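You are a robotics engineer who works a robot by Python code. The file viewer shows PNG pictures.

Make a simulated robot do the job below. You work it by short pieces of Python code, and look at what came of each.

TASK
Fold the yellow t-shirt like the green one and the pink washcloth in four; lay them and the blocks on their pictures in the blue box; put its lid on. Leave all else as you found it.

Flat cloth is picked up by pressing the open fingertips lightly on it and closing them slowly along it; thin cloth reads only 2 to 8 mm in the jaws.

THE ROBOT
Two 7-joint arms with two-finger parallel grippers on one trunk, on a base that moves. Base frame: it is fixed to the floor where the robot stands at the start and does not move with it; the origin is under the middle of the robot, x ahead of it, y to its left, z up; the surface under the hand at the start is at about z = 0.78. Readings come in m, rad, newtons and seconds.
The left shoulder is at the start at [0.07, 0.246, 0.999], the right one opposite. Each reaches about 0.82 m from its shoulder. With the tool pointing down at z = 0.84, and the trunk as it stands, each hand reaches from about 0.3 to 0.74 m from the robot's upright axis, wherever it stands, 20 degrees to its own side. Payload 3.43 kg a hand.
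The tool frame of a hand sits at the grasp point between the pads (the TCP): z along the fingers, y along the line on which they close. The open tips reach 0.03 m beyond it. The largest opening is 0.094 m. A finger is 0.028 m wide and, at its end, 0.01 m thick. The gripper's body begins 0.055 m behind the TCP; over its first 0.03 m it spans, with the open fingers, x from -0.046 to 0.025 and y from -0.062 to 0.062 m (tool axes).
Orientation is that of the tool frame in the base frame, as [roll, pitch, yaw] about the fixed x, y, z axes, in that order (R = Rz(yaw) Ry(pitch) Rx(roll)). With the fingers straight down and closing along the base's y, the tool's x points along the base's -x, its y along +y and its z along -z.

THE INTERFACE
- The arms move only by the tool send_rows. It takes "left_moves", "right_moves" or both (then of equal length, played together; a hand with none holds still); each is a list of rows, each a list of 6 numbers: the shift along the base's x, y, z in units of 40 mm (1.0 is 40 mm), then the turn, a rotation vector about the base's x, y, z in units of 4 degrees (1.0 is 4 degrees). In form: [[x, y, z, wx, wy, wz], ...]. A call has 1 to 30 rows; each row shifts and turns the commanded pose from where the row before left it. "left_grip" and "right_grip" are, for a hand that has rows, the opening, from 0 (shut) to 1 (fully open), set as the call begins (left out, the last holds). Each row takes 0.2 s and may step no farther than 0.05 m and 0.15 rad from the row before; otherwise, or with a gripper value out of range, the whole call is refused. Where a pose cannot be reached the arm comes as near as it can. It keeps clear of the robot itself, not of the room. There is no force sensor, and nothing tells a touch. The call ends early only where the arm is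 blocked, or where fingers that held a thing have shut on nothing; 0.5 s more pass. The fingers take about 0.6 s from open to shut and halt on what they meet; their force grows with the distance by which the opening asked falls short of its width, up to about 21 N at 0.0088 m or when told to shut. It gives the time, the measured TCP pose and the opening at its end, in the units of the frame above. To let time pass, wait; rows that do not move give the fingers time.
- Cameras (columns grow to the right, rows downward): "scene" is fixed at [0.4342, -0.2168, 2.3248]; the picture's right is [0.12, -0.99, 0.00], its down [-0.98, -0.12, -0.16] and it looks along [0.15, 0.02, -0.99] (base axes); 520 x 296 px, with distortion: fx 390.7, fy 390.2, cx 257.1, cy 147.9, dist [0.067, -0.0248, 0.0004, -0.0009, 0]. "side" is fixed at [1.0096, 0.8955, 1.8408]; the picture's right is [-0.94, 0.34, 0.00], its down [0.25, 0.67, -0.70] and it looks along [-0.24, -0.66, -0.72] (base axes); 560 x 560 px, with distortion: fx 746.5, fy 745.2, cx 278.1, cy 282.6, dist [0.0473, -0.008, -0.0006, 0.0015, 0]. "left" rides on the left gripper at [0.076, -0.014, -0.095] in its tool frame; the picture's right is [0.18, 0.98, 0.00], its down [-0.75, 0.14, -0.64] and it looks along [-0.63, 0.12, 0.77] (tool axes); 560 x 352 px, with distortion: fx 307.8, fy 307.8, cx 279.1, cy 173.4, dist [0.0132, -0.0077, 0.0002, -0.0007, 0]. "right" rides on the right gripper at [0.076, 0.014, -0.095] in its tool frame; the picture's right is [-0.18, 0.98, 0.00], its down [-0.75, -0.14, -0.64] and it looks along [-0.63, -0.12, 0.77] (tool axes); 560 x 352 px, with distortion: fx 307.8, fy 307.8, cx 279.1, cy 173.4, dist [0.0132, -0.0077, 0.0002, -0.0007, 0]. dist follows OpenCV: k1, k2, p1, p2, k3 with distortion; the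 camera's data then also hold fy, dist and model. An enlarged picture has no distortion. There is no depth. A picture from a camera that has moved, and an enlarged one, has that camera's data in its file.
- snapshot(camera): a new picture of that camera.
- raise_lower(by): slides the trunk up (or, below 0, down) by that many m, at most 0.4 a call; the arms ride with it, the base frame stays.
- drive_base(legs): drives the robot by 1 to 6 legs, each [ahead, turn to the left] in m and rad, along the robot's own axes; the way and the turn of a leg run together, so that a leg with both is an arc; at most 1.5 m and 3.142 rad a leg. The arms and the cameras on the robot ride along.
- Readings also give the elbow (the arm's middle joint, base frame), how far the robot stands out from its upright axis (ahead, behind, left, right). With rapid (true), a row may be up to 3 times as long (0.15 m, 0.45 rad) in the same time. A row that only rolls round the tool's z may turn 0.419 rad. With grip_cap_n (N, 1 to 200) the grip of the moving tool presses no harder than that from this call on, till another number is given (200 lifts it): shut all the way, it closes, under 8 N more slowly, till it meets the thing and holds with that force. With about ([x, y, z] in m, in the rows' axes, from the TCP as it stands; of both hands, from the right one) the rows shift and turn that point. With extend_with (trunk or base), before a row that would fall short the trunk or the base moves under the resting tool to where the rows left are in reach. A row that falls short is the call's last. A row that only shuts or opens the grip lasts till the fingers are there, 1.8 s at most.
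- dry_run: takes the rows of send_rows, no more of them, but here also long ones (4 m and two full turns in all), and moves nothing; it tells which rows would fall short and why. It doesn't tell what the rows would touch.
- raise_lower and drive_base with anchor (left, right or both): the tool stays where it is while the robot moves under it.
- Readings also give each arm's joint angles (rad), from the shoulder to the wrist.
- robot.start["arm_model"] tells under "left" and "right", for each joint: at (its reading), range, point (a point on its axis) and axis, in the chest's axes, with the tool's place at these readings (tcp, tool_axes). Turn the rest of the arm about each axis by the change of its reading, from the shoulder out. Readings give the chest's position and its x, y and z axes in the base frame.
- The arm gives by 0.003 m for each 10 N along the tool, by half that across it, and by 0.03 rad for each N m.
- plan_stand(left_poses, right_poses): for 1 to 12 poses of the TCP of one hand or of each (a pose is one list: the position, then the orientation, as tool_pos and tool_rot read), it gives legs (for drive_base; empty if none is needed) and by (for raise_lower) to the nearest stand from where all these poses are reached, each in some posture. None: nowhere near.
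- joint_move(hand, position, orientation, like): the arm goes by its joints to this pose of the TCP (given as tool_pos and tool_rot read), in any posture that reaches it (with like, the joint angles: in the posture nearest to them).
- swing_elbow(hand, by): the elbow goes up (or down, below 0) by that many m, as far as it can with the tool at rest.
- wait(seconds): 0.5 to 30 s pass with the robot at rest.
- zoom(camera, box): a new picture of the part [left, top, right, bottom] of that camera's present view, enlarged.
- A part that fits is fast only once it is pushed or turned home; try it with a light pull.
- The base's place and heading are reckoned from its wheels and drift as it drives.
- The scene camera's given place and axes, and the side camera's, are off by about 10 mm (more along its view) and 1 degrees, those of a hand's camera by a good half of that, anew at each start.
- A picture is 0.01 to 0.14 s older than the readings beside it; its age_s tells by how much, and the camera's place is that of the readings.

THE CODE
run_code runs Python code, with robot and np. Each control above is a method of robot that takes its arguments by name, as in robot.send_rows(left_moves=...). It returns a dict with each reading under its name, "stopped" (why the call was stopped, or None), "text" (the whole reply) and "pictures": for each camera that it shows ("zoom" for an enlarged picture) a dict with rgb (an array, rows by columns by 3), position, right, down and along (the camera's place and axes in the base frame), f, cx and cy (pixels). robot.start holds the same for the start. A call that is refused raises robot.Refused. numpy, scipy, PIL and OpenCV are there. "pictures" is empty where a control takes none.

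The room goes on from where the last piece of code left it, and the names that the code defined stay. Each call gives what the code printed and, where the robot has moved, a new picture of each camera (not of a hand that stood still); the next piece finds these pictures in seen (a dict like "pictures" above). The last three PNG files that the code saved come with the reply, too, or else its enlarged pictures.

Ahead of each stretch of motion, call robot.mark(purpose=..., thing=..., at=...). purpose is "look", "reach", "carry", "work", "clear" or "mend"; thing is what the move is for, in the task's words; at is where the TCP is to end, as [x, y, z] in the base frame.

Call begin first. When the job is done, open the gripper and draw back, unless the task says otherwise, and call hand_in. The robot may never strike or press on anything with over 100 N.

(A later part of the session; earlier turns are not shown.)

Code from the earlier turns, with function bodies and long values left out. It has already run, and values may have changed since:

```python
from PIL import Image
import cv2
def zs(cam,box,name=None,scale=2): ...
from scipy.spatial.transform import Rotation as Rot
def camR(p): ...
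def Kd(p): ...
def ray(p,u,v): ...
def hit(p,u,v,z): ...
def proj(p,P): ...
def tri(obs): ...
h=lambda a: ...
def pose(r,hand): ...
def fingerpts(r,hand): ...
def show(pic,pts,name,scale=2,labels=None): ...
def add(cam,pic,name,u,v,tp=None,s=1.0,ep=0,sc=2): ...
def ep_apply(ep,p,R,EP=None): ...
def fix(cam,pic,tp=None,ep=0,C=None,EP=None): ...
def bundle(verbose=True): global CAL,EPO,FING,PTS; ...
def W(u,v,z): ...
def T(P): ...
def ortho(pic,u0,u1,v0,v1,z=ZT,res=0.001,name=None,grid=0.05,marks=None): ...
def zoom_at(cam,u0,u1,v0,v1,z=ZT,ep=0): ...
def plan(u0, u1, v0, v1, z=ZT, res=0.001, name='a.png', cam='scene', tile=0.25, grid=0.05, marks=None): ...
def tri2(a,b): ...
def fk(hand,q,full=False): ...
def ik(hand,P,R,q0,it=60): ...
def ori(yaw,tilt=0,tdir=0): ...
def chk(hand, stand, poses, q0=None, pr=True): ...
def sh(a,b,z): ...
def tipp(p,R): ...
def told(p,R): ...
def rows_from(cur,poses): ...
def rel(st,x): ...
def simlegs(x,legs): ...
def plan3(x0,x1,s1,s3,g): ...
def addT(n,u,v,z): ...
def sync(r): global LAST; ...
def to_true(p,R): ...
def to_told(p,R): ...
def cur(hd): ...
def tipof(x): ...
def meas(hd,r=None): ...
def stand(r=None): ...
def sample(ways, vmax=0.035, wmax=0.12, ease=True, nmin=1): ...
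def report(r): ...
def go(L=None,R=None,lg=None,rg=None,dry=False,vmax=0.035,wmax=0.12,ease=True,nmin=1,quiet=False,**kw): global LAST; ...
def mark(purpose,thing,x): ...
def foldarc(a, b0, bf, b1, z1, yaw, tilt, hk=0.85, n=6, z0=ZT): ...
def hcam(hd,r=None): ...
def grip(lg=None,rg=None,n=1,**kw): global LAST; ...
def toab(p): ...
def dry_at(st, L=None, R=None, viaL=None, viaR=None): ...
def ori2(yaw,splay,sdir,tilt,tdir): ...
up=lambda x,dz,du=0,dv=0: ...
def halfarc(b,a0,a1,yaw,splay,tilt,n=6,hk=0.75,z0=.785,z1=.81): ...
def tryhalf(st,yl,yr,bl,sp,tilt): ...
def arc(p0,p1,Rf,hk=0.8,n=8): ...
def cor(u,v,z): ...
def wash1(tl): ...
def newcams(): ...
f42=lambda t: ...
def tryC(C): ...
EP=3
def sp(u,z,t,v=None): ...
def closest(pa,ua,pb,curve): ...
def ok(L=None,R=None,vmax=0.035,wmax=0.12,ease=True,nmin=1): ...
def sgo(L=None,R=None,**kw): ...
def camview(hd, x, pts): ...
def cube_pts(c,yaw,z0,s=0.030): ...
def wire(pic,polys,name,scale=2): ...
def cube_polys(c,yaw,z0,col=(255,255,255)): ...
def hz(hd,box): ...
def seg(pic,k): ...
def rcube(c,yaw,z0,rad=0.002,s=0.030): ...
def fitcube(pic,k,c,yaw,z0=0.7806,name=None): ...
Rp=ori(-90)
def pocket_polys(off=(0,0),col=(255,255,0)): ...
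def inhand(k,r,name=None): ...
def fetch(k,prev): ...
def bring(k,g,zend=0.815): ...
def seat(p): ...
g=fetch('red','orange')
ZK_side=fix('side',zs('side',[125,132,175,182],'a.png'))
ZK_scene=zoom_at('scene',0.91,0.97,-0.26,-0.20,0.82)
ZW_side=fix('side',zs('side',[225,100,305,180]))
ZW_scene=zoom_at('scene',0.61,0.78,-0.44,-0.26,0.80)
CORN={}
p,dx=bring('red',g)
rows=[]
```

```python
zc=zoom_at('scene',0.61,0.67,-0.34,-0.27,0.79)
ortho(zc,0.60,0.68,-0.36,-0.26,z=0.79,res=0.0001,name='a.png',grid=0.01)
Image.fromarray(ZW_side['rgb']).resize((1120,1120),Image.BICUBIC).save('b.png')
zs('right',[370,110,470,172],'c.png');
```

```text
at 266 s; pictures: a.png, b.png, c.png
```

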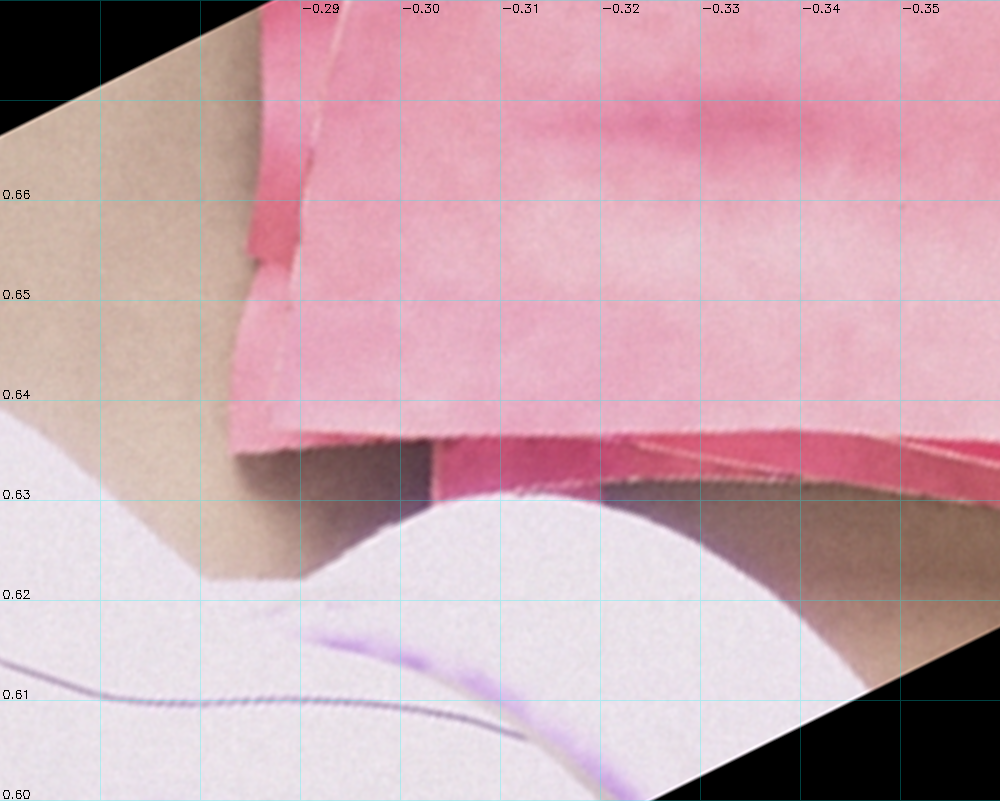

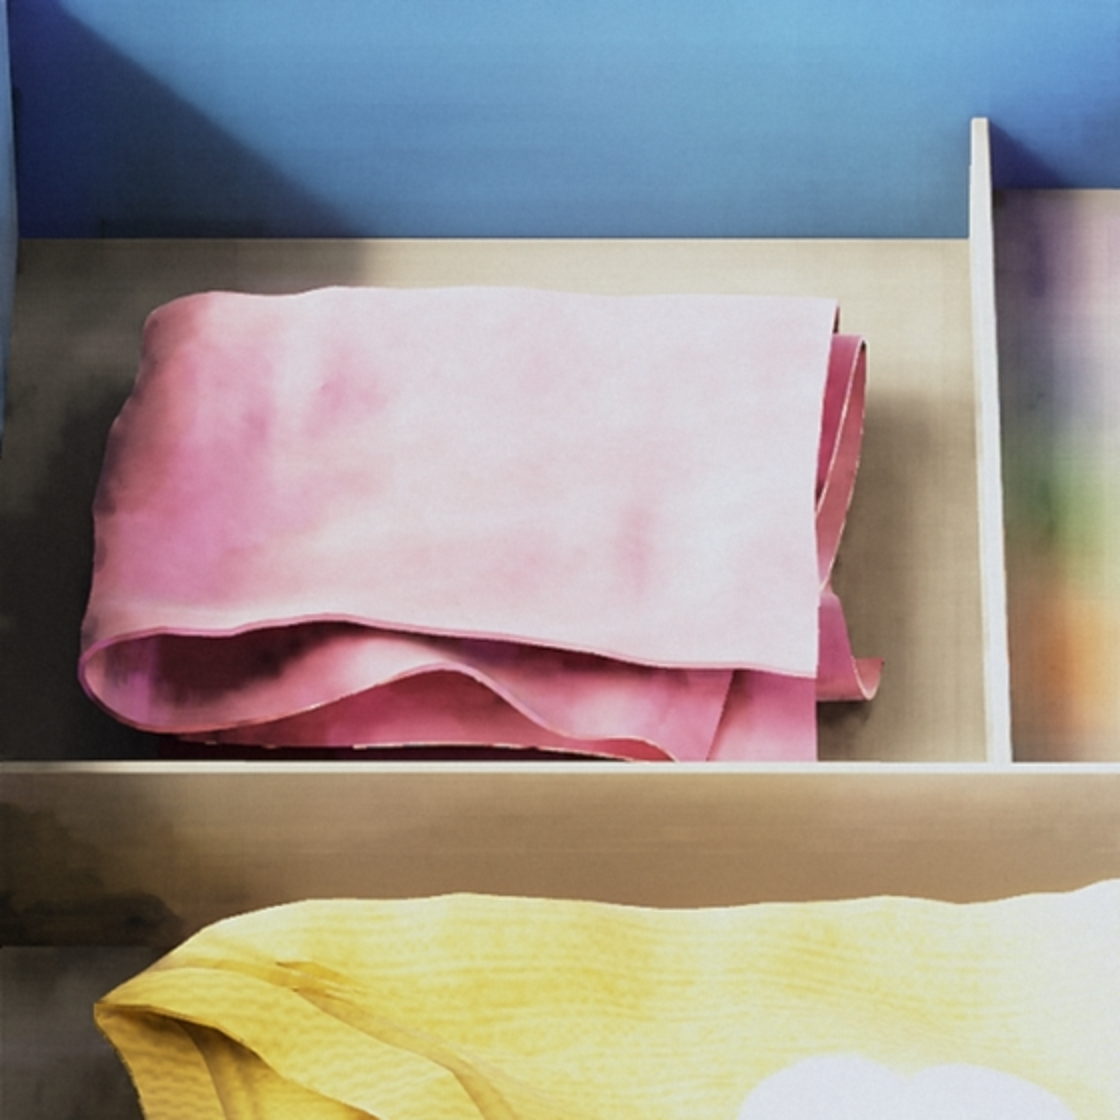

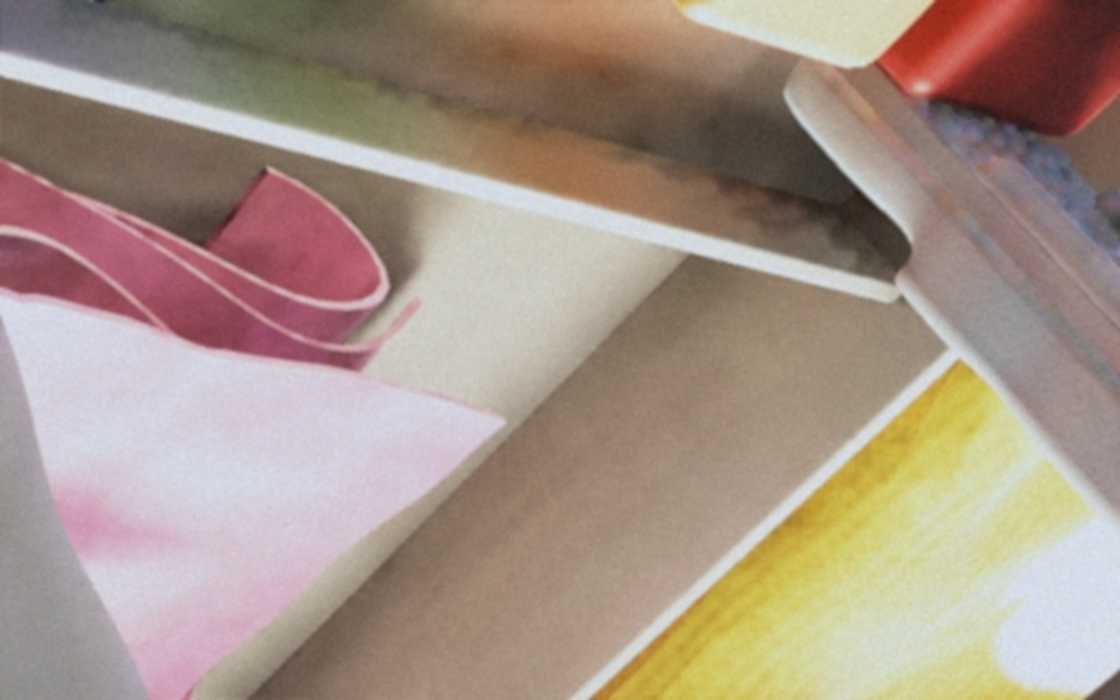

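```python
ZR=fix('right',robot.zoom(camera='right',box=[370,110,470,172])['pictures']['zoom'],ep=EP)
ortho(ZW_scene,0.605,0.675,-0.42,-0.27,z=0.79,res=0.000125,name='a.png',grid=0.01)
for q in [(268,168),(205,245),(330,205),(375,255),(386,285),(370,303),(320,303),(250,282),(170,238),(90,200),(0,158),(418,300),(345,348),(503,421)]:
    print(q,[T(hit(ZR,h(q[0]),h(q[1]),z))[:2].round(4).tolist() for z in (0.785,0.795,0.805,0.815)])
ZL=hz('left',[340,130,540,255]); Image.fromarray(ZL['rgb']).resize((1120,700),Image.BICUBIC).save('b.png')
```

```text
(268, 168) [[0.6228, -0.3241], [0.617, -0.3365], [0.6111, -0.3489], [0.6053, -0.3613]]
(205, 245) [[0.6353, -0.3235], [0.6289, -0.3359], [0.6226, -0.3483], [0.6163, -0.3608]]
(330, 205) [[0.6257, -0.3104], [0.6198, -0.3233], [0.6138, -0.3362], [0.6078, -0.3491]]
(375, 255) [[0.6311, -0.2969], [0.6249, -0.3103], [0.6188, -0.3238], [0.6126, -0.3372]]
(386, 285) [[0.635, -0.291], [0.6287, -0.3046], [0.6224, -0.3183], [0.6161, -0.3319]]
(370, 303) [[0.6381, -0.2909], [0.6317, -0.3045], [0.6253, -0.3182], [0.6188, -0.3319]]
(320, 303) [[0.6397, -0.2986], [0.6333, -0.312], [0.6268, -0.3253], [0.6203, -0.3387]]
(250, 282) [[0.639, -0.3121], [0.6325, -0.3249], [0.6261, -0.3378], [0.6196, -0.3506]]
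(170, 238) [[0.6354, -0.3294], [0.6291, -0.3416], [0.6228, -0.3538], [0.6164, -0.366]]
(90, 200) [[0.6328, -0.3453], [0.6266, -0.3569], [0.6203, -0.3685], [0.6141, -0.3801]]
(0, 158) [[0.6301, -0.3622], [0.6239, -0.3732], [0.6178, -0.3841], [0.6117, -0.3951]]
(418, 300) [[0.6361, -0.2838], [0.6297, -0.2978], [0.6234, -0.3117], [0.617, -0.3256]]
(345, 348) [[0.6456, -0.2883], [0.6389, -0.302], [0.6321, -0.3158], [0.6254, -0.3295]]
(503, 421) [[0.6516, -0.251], [0.6447, -0.2661], [0.6378, -0.2813], [0.6308, -0.2964]]
at 266 s; pictures: a.png, b.png
```

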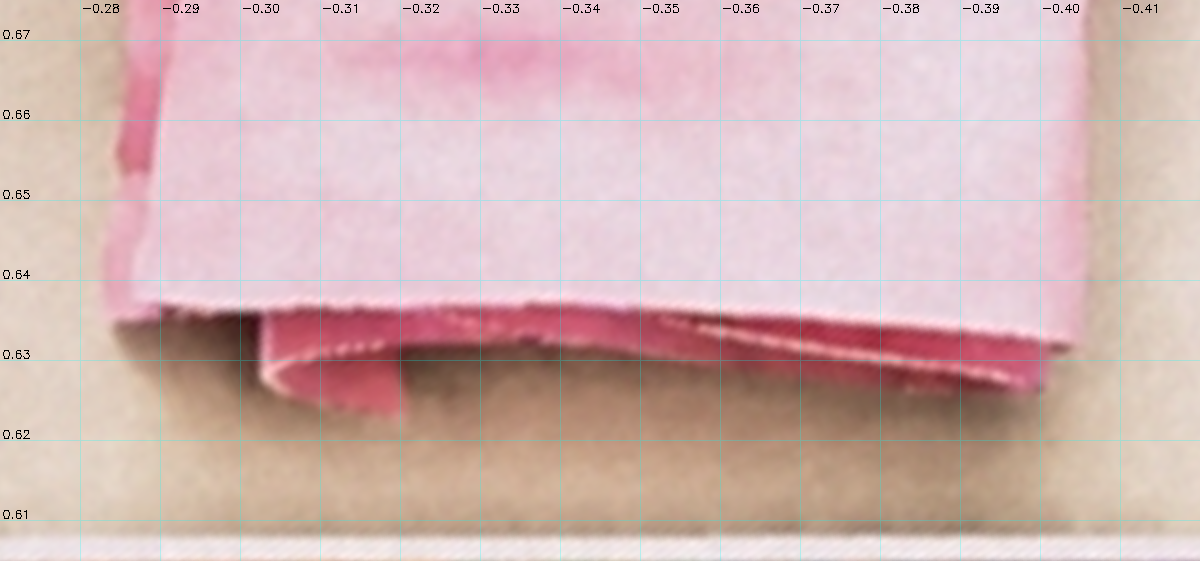

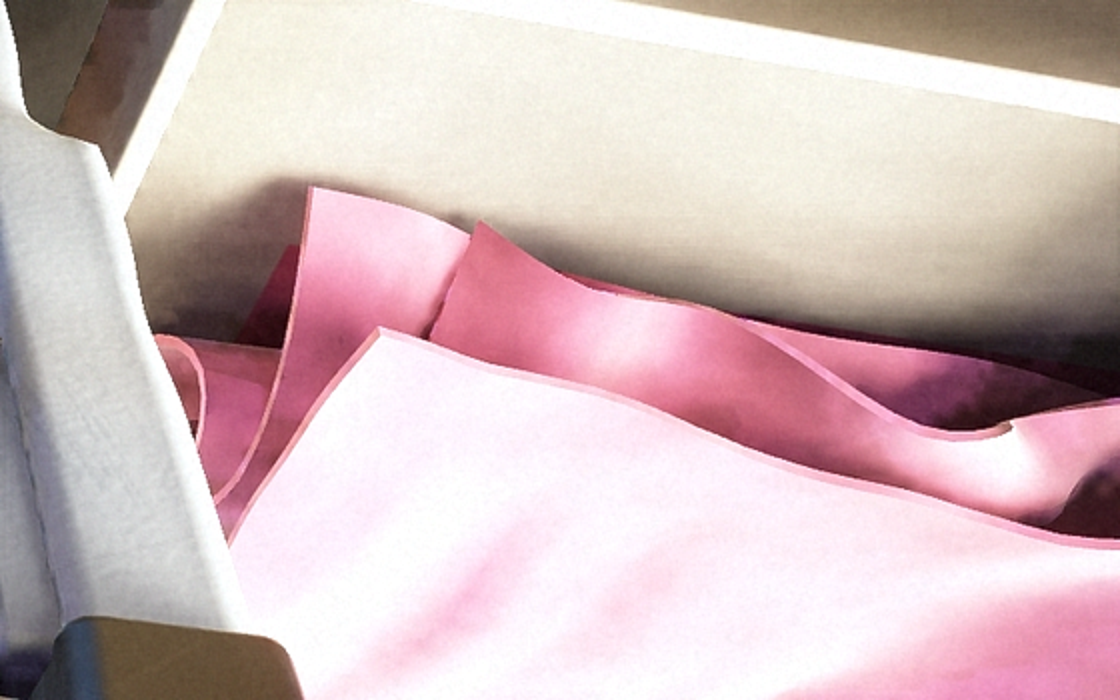

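```python
for q,z in [((547,283),0.833)]: print('knob top',T(hit(ZK_scene,h(q[0]),h(q[1]),z)).round(4))
print('ribbon corners',[T(hit(ZK_scene,h(a),h(b),0.8052)).round(4) for a,b in((383,367),(547,446),(458,208),(659,308))])
print('head dia',np.linalg.norm(hit(ZK_side,h(430),h(470),0.83)-hit(ZK_side,h(722),h(455),0.83)))
for nm,q in {'head lower rim':(585,620),'head top rim':(578,545),'stem foot':(598,724)}.items():
    rad=0.009 if 'stem' in nm else 0.0148
    zs_=np.arange(0.80,0.84,0.0002); d=[abs(T(hit(ZK_side,h(q[0]),h(q[1]),z))[1]-(-0.2313+rad)) for z in zs_]; print(nm,zs_[np.argmin(d)].round(4))
KN=np.array([0.9396-0.002,-0.2313+0.0008,0.827])
BC=np.array([0.649-0.002,-0.2424+0.0008,0.827+0.040])
def kpose(c,R,d=0.012): return tipp(np.array(c)+R[:,2]*d,R)
for tl in (8,12,15,18,21,25):
    R_=ori(-31,tl,-31)
    way=[tipp((0.558,-0.267,0.87),Rp),tipp((0.75,-0.25,0.89),ori(-55,tl*0.6,-31)),kpose(KN+[0,0,0.04],R_),kpose(KN,R_),kpose(KN+[0,0,0.08],R_),kpose(BC+[0,0,0.04],R_),kpose(BC,R_)]
    print(tl,ok(L=way,vmax=0.04))
```

```text
knob top [ 0.9393 -0.2317  0.833 ]
ribbon corners [array([ 0.9273, -0.2199,  0.8052]), array([ 0.9272, -0.2442,  0.8052]), array([ 0.9519, -0.2199,  0.8052]), array([ 0.9514, -0.25  ,  0.8052])]
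head dia 0.029718115302239428
head lower rim 0.8232
head top rim 0.8326
stem foot 0.806
left hand would fall short: row 14, 15, 19 (row 14: the arm is stretched; short by 0.011 m and 0.017 rad; another posture of the arm reaches the last pose; with extend_with the robot looks for a place from which the rows are in reach)
8 False
left hand would fall short: row 19 (row 19: the arm is stretched; short by 0.025 m and 0.0 rad; another posture of the arm reaches the last pose; with extend_with the robot looks for a place from which the rows are in reach)
12 False
15 True
18 True
21 True
25 True
at 266 s; pictures: scene, side
```

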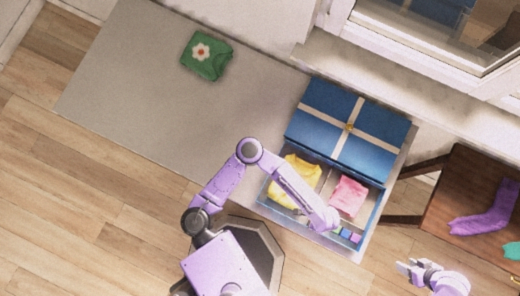

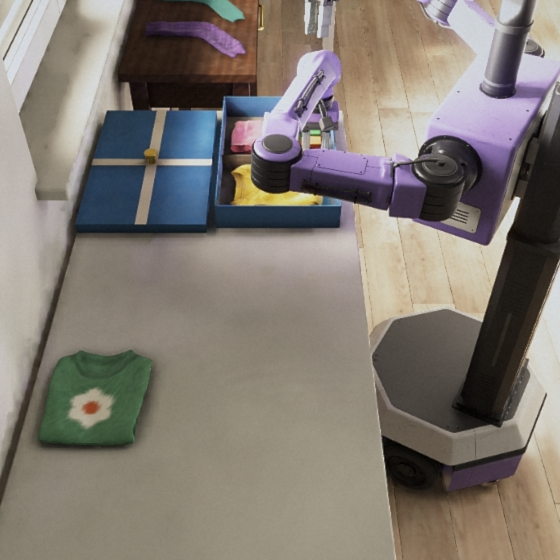

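```python
RK=ori(-31,20,-31); zt=RK[:,2]
t0=tipof(cur('left'))
out=[tipp((t0[0],t0[1],0.83),Rp),tipp((t0[0]+0.004,t0[1]+0.001,0.862),Rp)]
gk=kpose(KN,RK); pre=(gk[0]-zt*0.03,RK)
way=[tipp((0.63,-0.258,0.885),ori(-77,4,-31)),tipp((0.80,-0.225,0.888),ori(-45,15,-31)),(gk[0]-zt*0.058+np.array([-0.008,0,0]),RK),pre]
assert ok(L=out+way+[gk])
mark('clear','red block',out[-1])
grip(lg=0.041)
go(L=out,vmax=0.03,ease=False,quiet=True)
mark('reach','lid of the blue box',gk)
r=go(L=way,lg=0.055,vmax=0.04)
ph=hz('left',[140,20,420,196])
circ=lambda c,rad,z:[W(c[0]+rad*np.cos(a),c[1]+rad*np.sin(a),z) for a in np.linspace(0,2*np.pi,40)]
wire(ph,[(circ((0.9393,-0.2317),0.015,0.823),(255,255,255)),(circ((0.9393,-0.2317),0.013,0.8335),(255,0,0)),(circ((0.9393,-0.2317),0.009,0.806),(255,255,255))],'a.png')
plan(0.49,0.81,-0.48,0.0,z=0.81,res=0.0004,name='b.png',grid=0)
zs('side',[285,100,345,160],'c.png');
```

```text
left tip [ 0.5587 -0.2673  0.7991] err mm [-0.6 -1.4  0.7] rot err 0.2 w 0.0413 q [ 1.62  0.44  1.57  1.86 -0.89 -1.93  0.99]
right tip [ 0.5498 -0.5804  0.9402] err mm [-0.2 -0.4  0.2] rot err 0.1 w 0.0405 q [ 1.62  0.75  1.95  1.19 -0.38 -2.49  0.4 ]
t 266.6 chest z 0.9989 stopped: None
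left tip [ 0.9321 -0.2276  0.8454] err mm [-0.1 -0.2  1.5] rot err 0.2 w 0.0551 q [ 1.61  0.47  1.67  0.91 -1.26 -1.63  0.91]
right tip [ 0.5499 -0.5801  0.9404] err mm [-0.2 -0.2  0.4] rot err 0.1 w 0.0405 q [ 1.61  0.76  1.96  1.2  -0.39 -2.48  0.39]
t 270.8 chest z 1.004 stopped: None
at 271 s; pictures: scene, left, side, a.png, b.png, c.png
```

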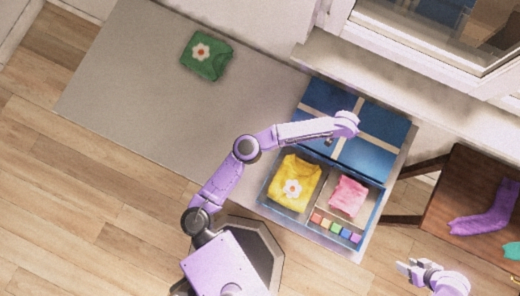

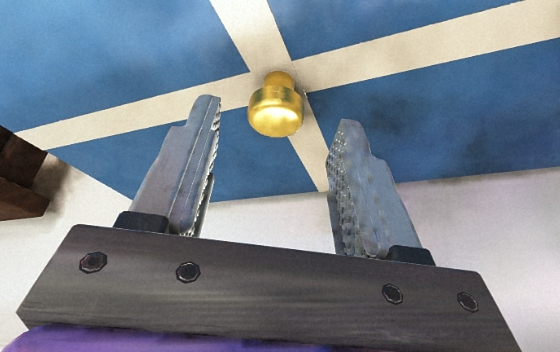

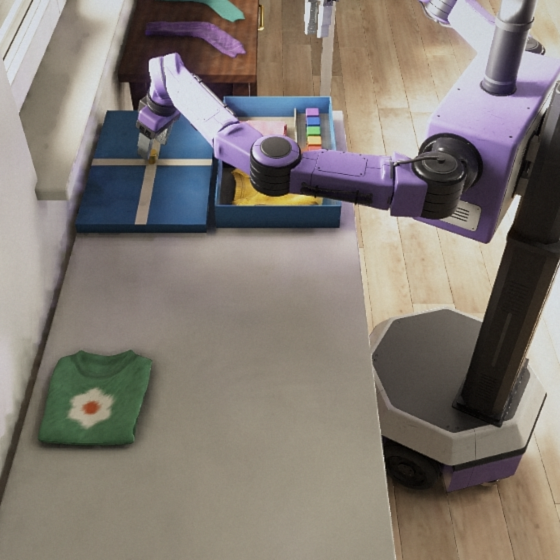

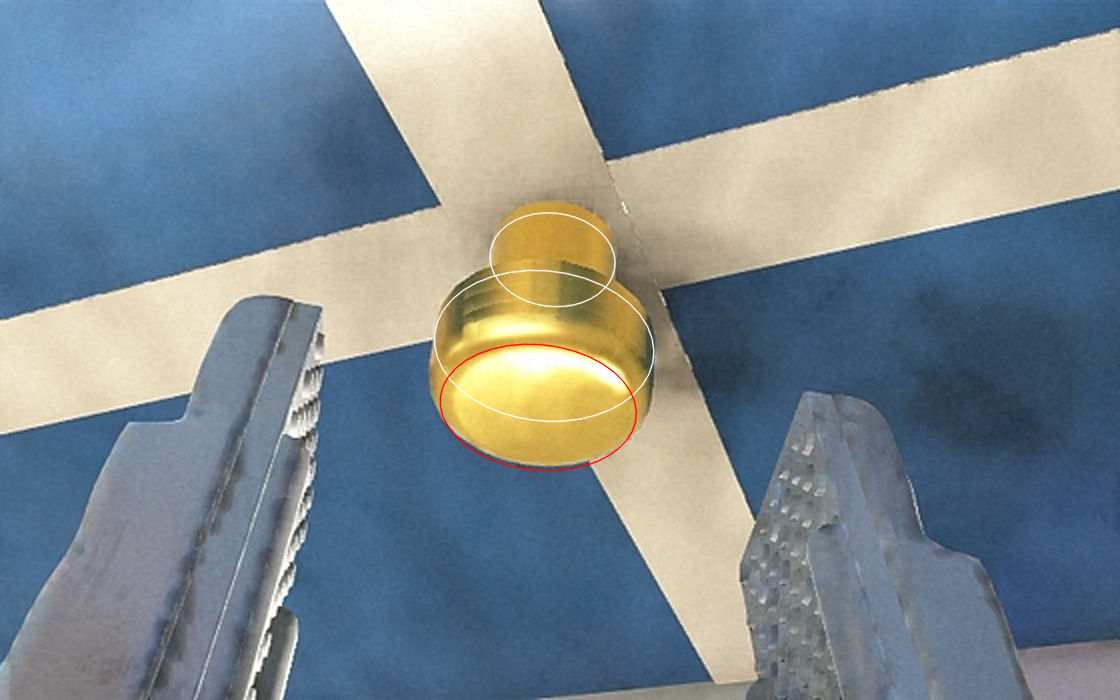

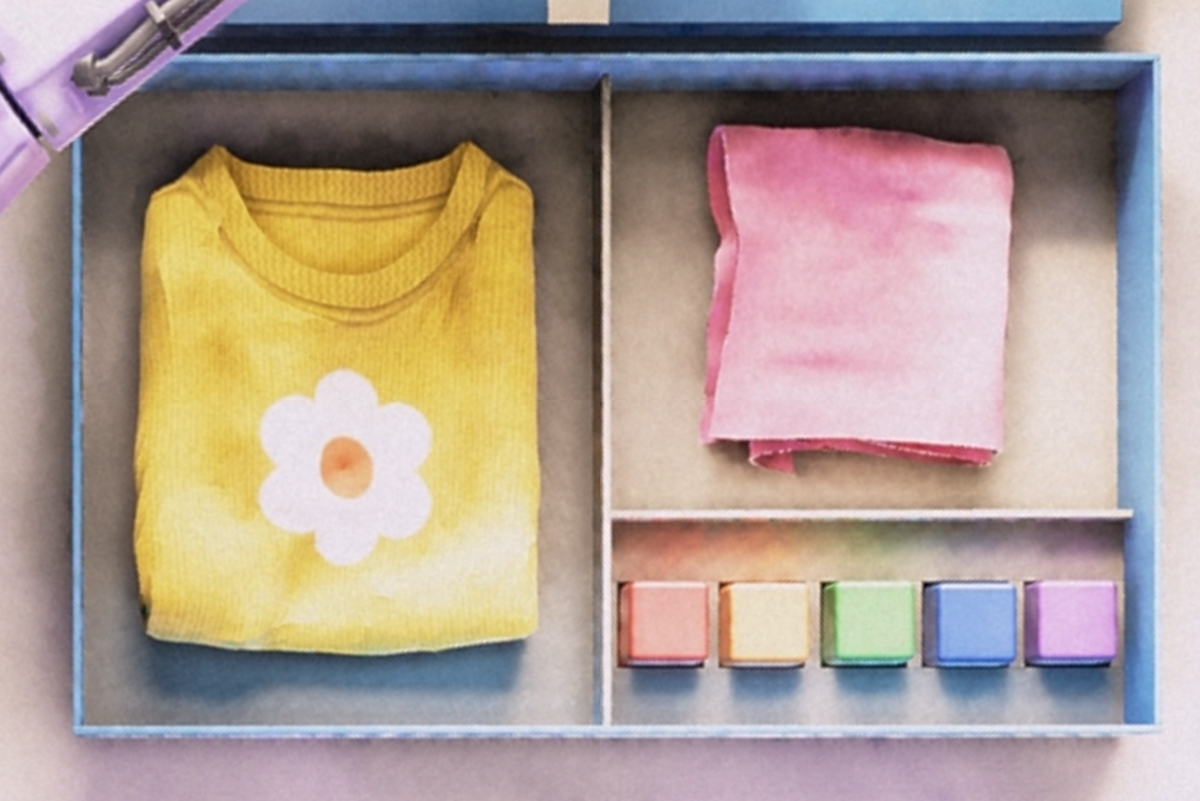

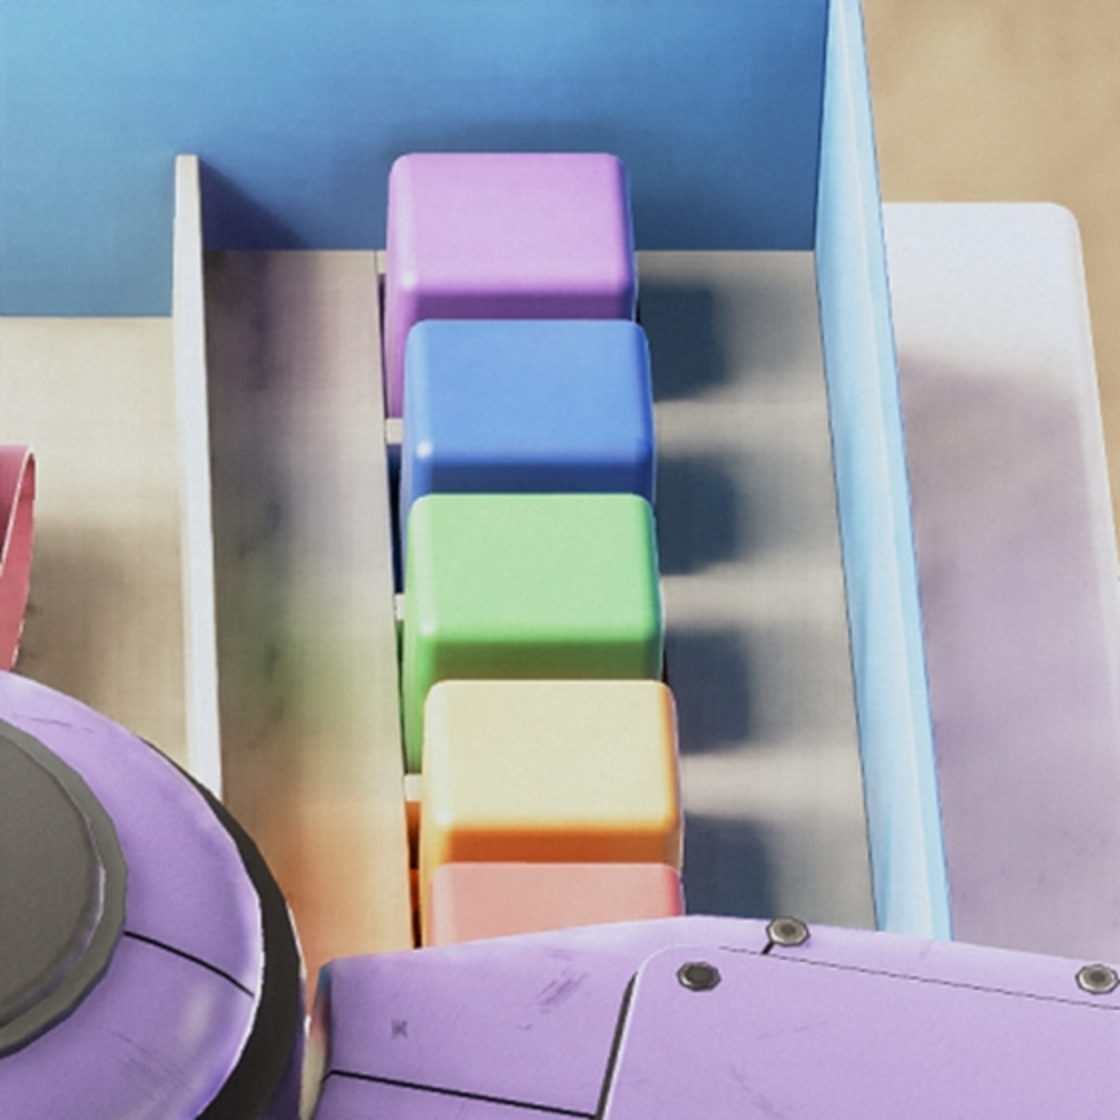

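```python
KN=np.array([0.9370,-0.2323,0.8268]); gk=kpose(KN,RK,0.0125)
r=sgo(L=[gk],vmax=0.014)
r=grip(lg=0.0,grip_cap_n=200)
assert 0.025<r['left_grip_width']<0.033
M0=meas('left',r)
def lidcorners(c,ztop,name='a.png',yaw=0.0,half=0.015):
    a=np.radians(yaw); Rz=np.array([[np.cos(a),-np.sin(a)],[np.sin(a),np.cos(a)]]); rows=[]; out={}
    for cam in('scene','side'):
        row=[]
        for nm,(su,sv) in {'FL':(1,1),'FR':(1,-1),'NL':(-1,1),'NR':(-1,-1)}.items():
            u,v=np.array(c)+Rz@np.array([su*0.1375,sv*0.21785])
            pic=zoom_at(cam,u-0.04,u+0.04,v-0.04,v+0.04,ztop); out[nm,cam]=(pic,(u,v,ztop))
            im=ortho(pic,u-half,u+half,v-half,v+half,z=ztop,res=half/150,grid=0)[:300,:300].copy()
            for k in range(0,300,10): im[k:k+5,150]=(255,0,0); im[150,k:k+5]=(255,0,0)
            cv2.putText(im,nm+' '+cam,(4,14),0,0.5,(255,255,0),1); cv2.rectangle(im,(0,0),(299,299),(0,0,0),1); row.append(im)
        rows.append(np.hstack(row))
    Image.fromarray(np.vstack(rows)).save(name); return out
LC0=lidcorners((0.9394,-0.2315),0.8053,'a.png',0.1)
mark('carry','lid of the blue box',kpose(BC,RK))
r=sgo(L=[up(gk,0.077)],vmax=0.018)
M1=meas('left',r); d=M1[0]-M0[0]; print(d)
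LC1=lidcorners(np.array((0.9394,-0.2315))+d[:2],0.8053+d[2],'b.png',0.1)
```

```text
left tip [ 0.9405 -0.2351  0.8163] err mm [-0.1 -0.5  1.3] rot err 0.2 w 0.0551 q [ 1.57  0.42  1.64  0.82 -1.29 -1.55  0.84]
right tip [ 0.5498 -0.5804  0.9403] err mm [-0.2 -0.4  0.3] rot err 0.1 w 0.0405 q [ 1.61  0.76  1.96  1.2  -0.39 -2.48  0.39]
t 271.9 chest z 1.0038 stopped: None
left tip [ 0.9406 -0.2349  0.8161] err mm [ 0.  -0.3  1.1] rot err 0.2 w 0.0292 q [ 1.57  0.42  1.64  0.82 -1.29 -1.55  0.84]
right tip [ 0.5497 -0.5802  0.9404] err mm [-0.3 -0.2  0.4] rot err 0.1 w 0.0405 q [ 1.61  0.76  1.96  1.2  -0.39 -2.48  0.39]
t 272.9 chest z 1.0038 stopped: None
left tip [ 0.9407 -0.2352  0.8929] err mm [ 0.1 -0.6  0.9] rot err 0.2 w 0.0292 q [ 1.68  0.38  1.7   0.74 -1.22 -1.72  0.87]
right tip [ 0.5501 -0.5804  0.9401] err mm [ 0.1 -0.4  0.1] rot err 0.1 w 0.0405 q [ 1.6   0.76  1.96  1.2  -0.4  -2.48  0.39]
t 274.7 chest z 1.006 stopped: None
[ 8.78663300e-05 -2.86844048e-04  7.68000000e-02]
at 275 s; pictures: scene, left, side, a.png, b.png
```

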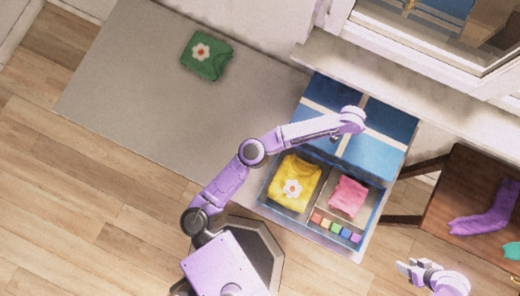

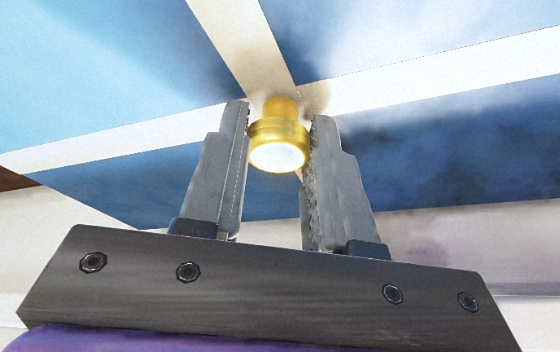

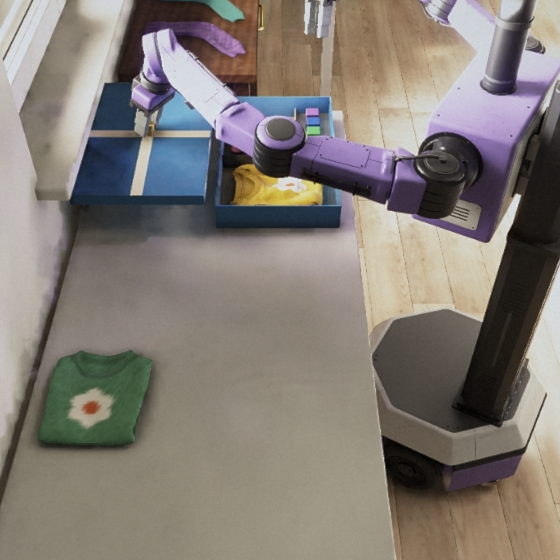

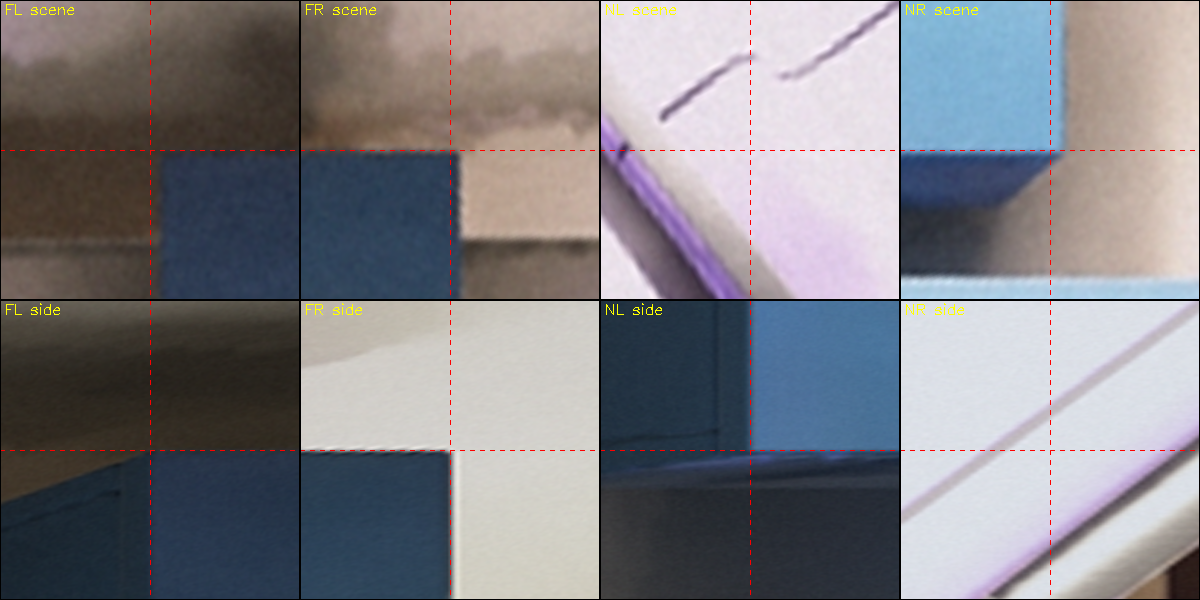

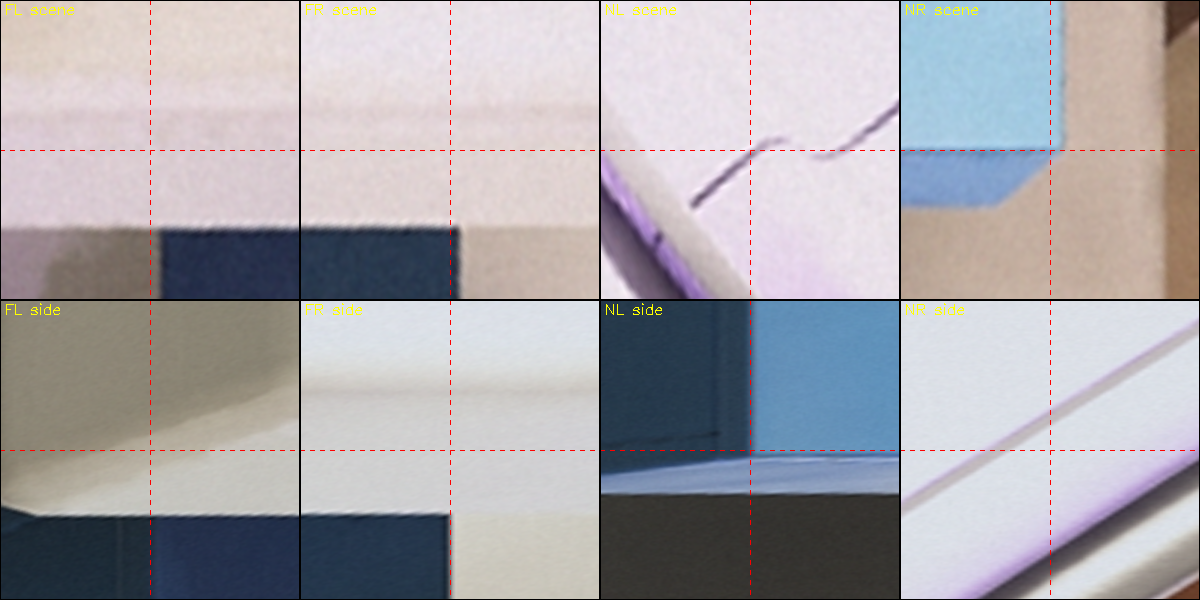

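```python
Rb=Rot.from_euler('z',-0.07,degrees=True).as_matrix()@RK
sh=np.array([-0.2903,-0.0104,0])
hov=(gk[0]+sh+[0,0,0.0675],Rb)
way=[(gk[0]+sh*0.5+[0,0,0.079],RK),(gk[0]+sh*0.95+[0,0,0.076],Rb),hov]
r=sgo(L=way,vmax=0.028)
def lidpred(r):
    M=meas('left',r); Rd=M[1]@M0[1].T
    c=M[0]+Rd@(np.array([0.9394,-0.2316,0.8053])-M0[0]); rv=np.degrees(Rot.from_matrix(Rd).as_rotvec())
    print('lid centre by the arm',c.round(4),'turn',rv.round(2)); return c
c=lidpred(r)
LC2=lidcorners((0.6491,-0.2420),c[2],'a.png',0.04)
zs('side',[200,80,360,240],'b.png');
```

```text
left tip [ 0.6501 -0.2453  0.8834] err mm [-0.2 -0.4  0.9] rot err 0.1 w 0.0292 q [ 1.85  0.65  1.55  1.98 -1.06 -1.84  1.88]
right tip [ 0.5499 -0.5804  0.9402] err mm [-0.1 -0.5  0.2] rot err 0.1 w 0.0405 q [ 1.62  0.75  1.95  1.19 -0.38 -2.49  0.4 ]
t 277.5 chest z 0.9988 stopped: None
lid centre by the arm [ 0.6489 -0.242   0.8726] turn [ 0.09 -0.06  0.04]
at 277 s; pictures: scene, left, side, a.png, b.png
```

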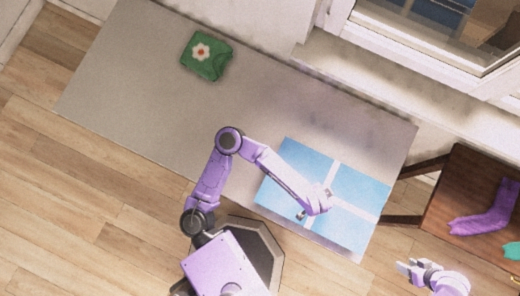

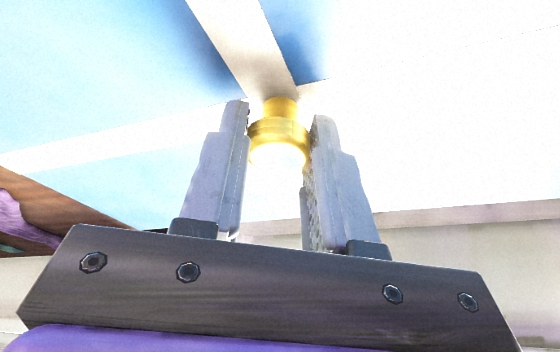

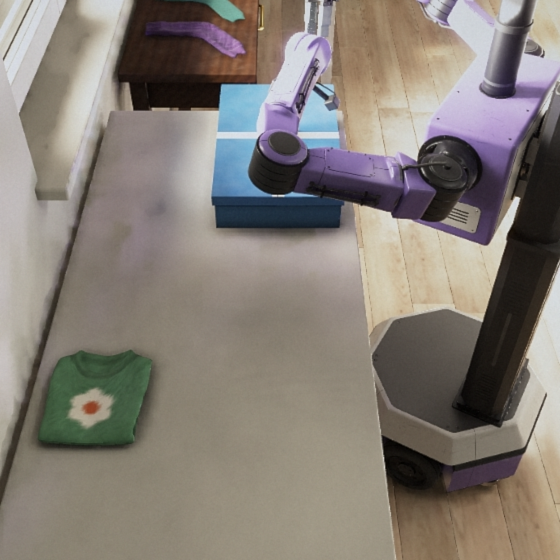

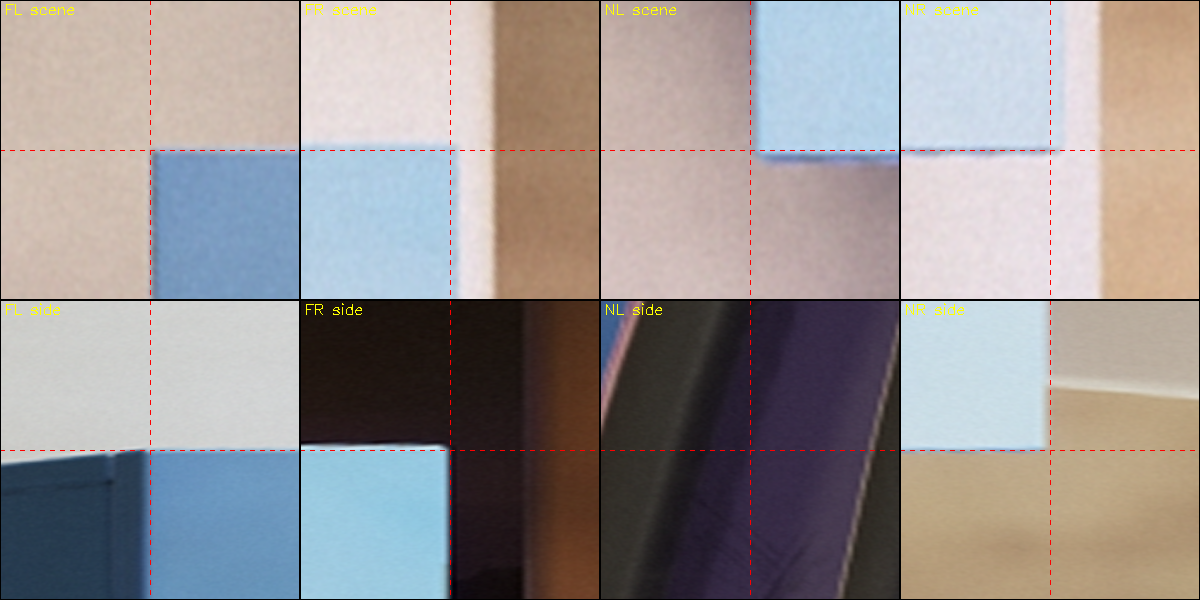

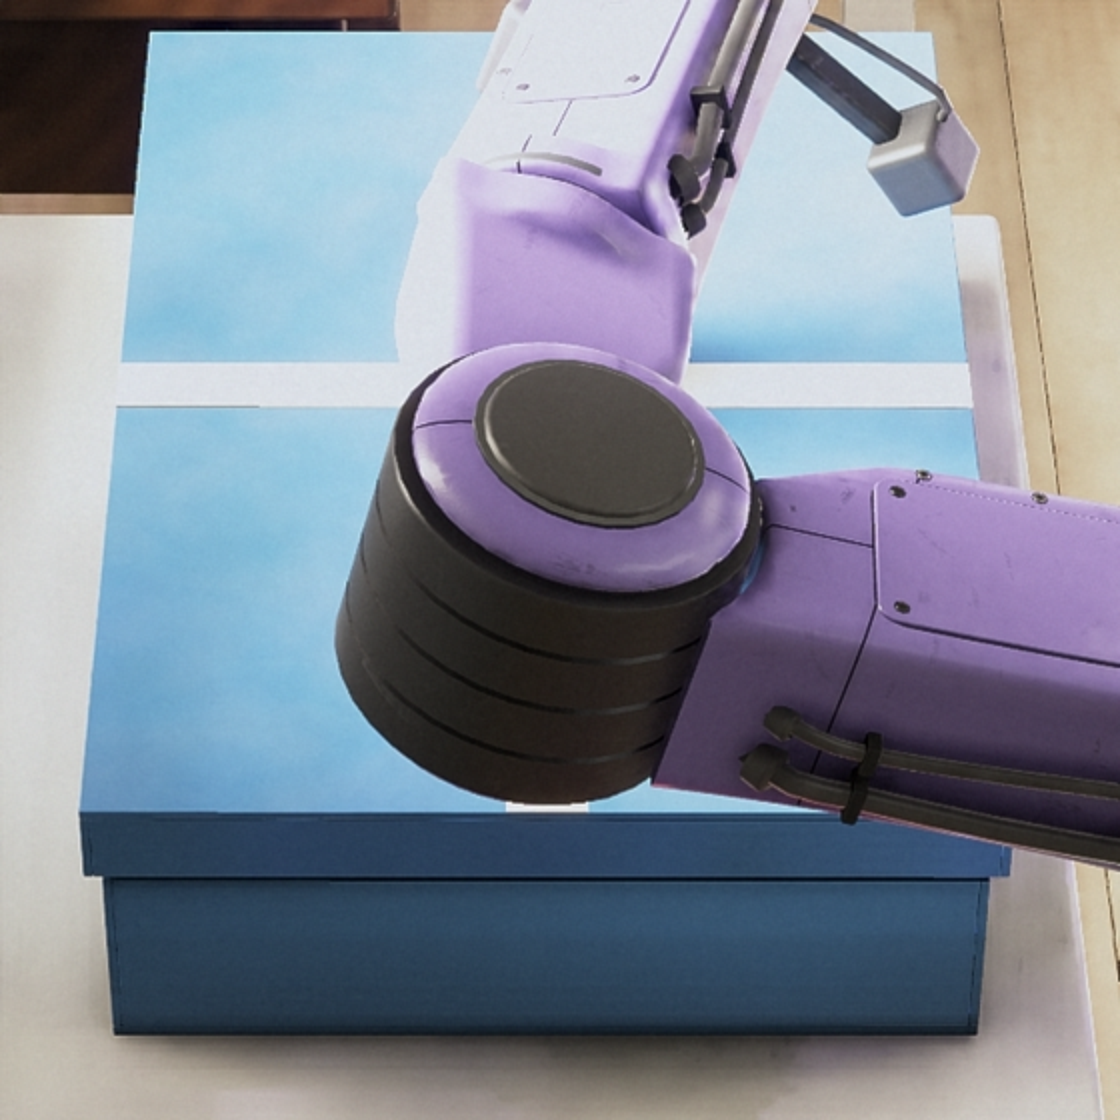

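```python
seatp=up(hov,-0.0275,0.0001,-0.0002)
r=sgo(L=[seatp],vmax=0.006)
c=lidpred(r)
e=(meas('left',r)[0]-cur('left')[0])*1000
assert e[2]<2.5
mark('work','lid of the blue box',up(seatp,-0.004))
r=sgo(L=[up(seatp,-0.0045)],vmax=0.003,nmin=2)
c=lidpred(r)
LC3=lidcorners((0.6491,-0.2420),0.8453,'a.png',0.04)
zs('side',[200,80,360,240],'b.png'); zs('right',[270,0,560,230],'c.png');
```

```text
left tip [ 0.6501 -0.2456  0.8568] err mm [-0.3 -0.4  1.8] rot err 0.2 w 0.0292 q [ 1.79  0.66  1.53  2.   -1.14 -1.81  1.88]
right tip [ 0.5499 -0.5804  0.9401] err mm [-0.1 -0.5  0.1] rot err 0.1 w 0.0405 q [ 1.62  0.75  1.95  1.19 -0.38 -2.49  0.4 ]
t 279.1 chest z 0.9986 stopped: None
lid centre by the arm [ 0.6489 -0.2423  0.846 ] turn [0. 0. 0.]
left tip [ 0.6501 -0.2454  0.856 ] err mm [-0.5 -0.1  5.4] rot err 0.3 w 0.0292 q [ 1.79  0.66  1.53  2.   -1.15 -1.8   1.88]
right tip [ 0.5493 -0.5802  0.9404] err mm [-0.8 -0.3  0.4] rot err 0.1 w 0.0405 q [ 1.62  0.75  1.95  1.19 -0.38 -2.49  0.4 ]
t 280.1 chest z 0.9988 stopped: None
lid centre by the arm [ 0.6489 -0.2421  0.8451] turn [-0.15 -0.25  0.  ]
at 280 s; pictures: scene, left, side, a.png, b.png, c.png
```

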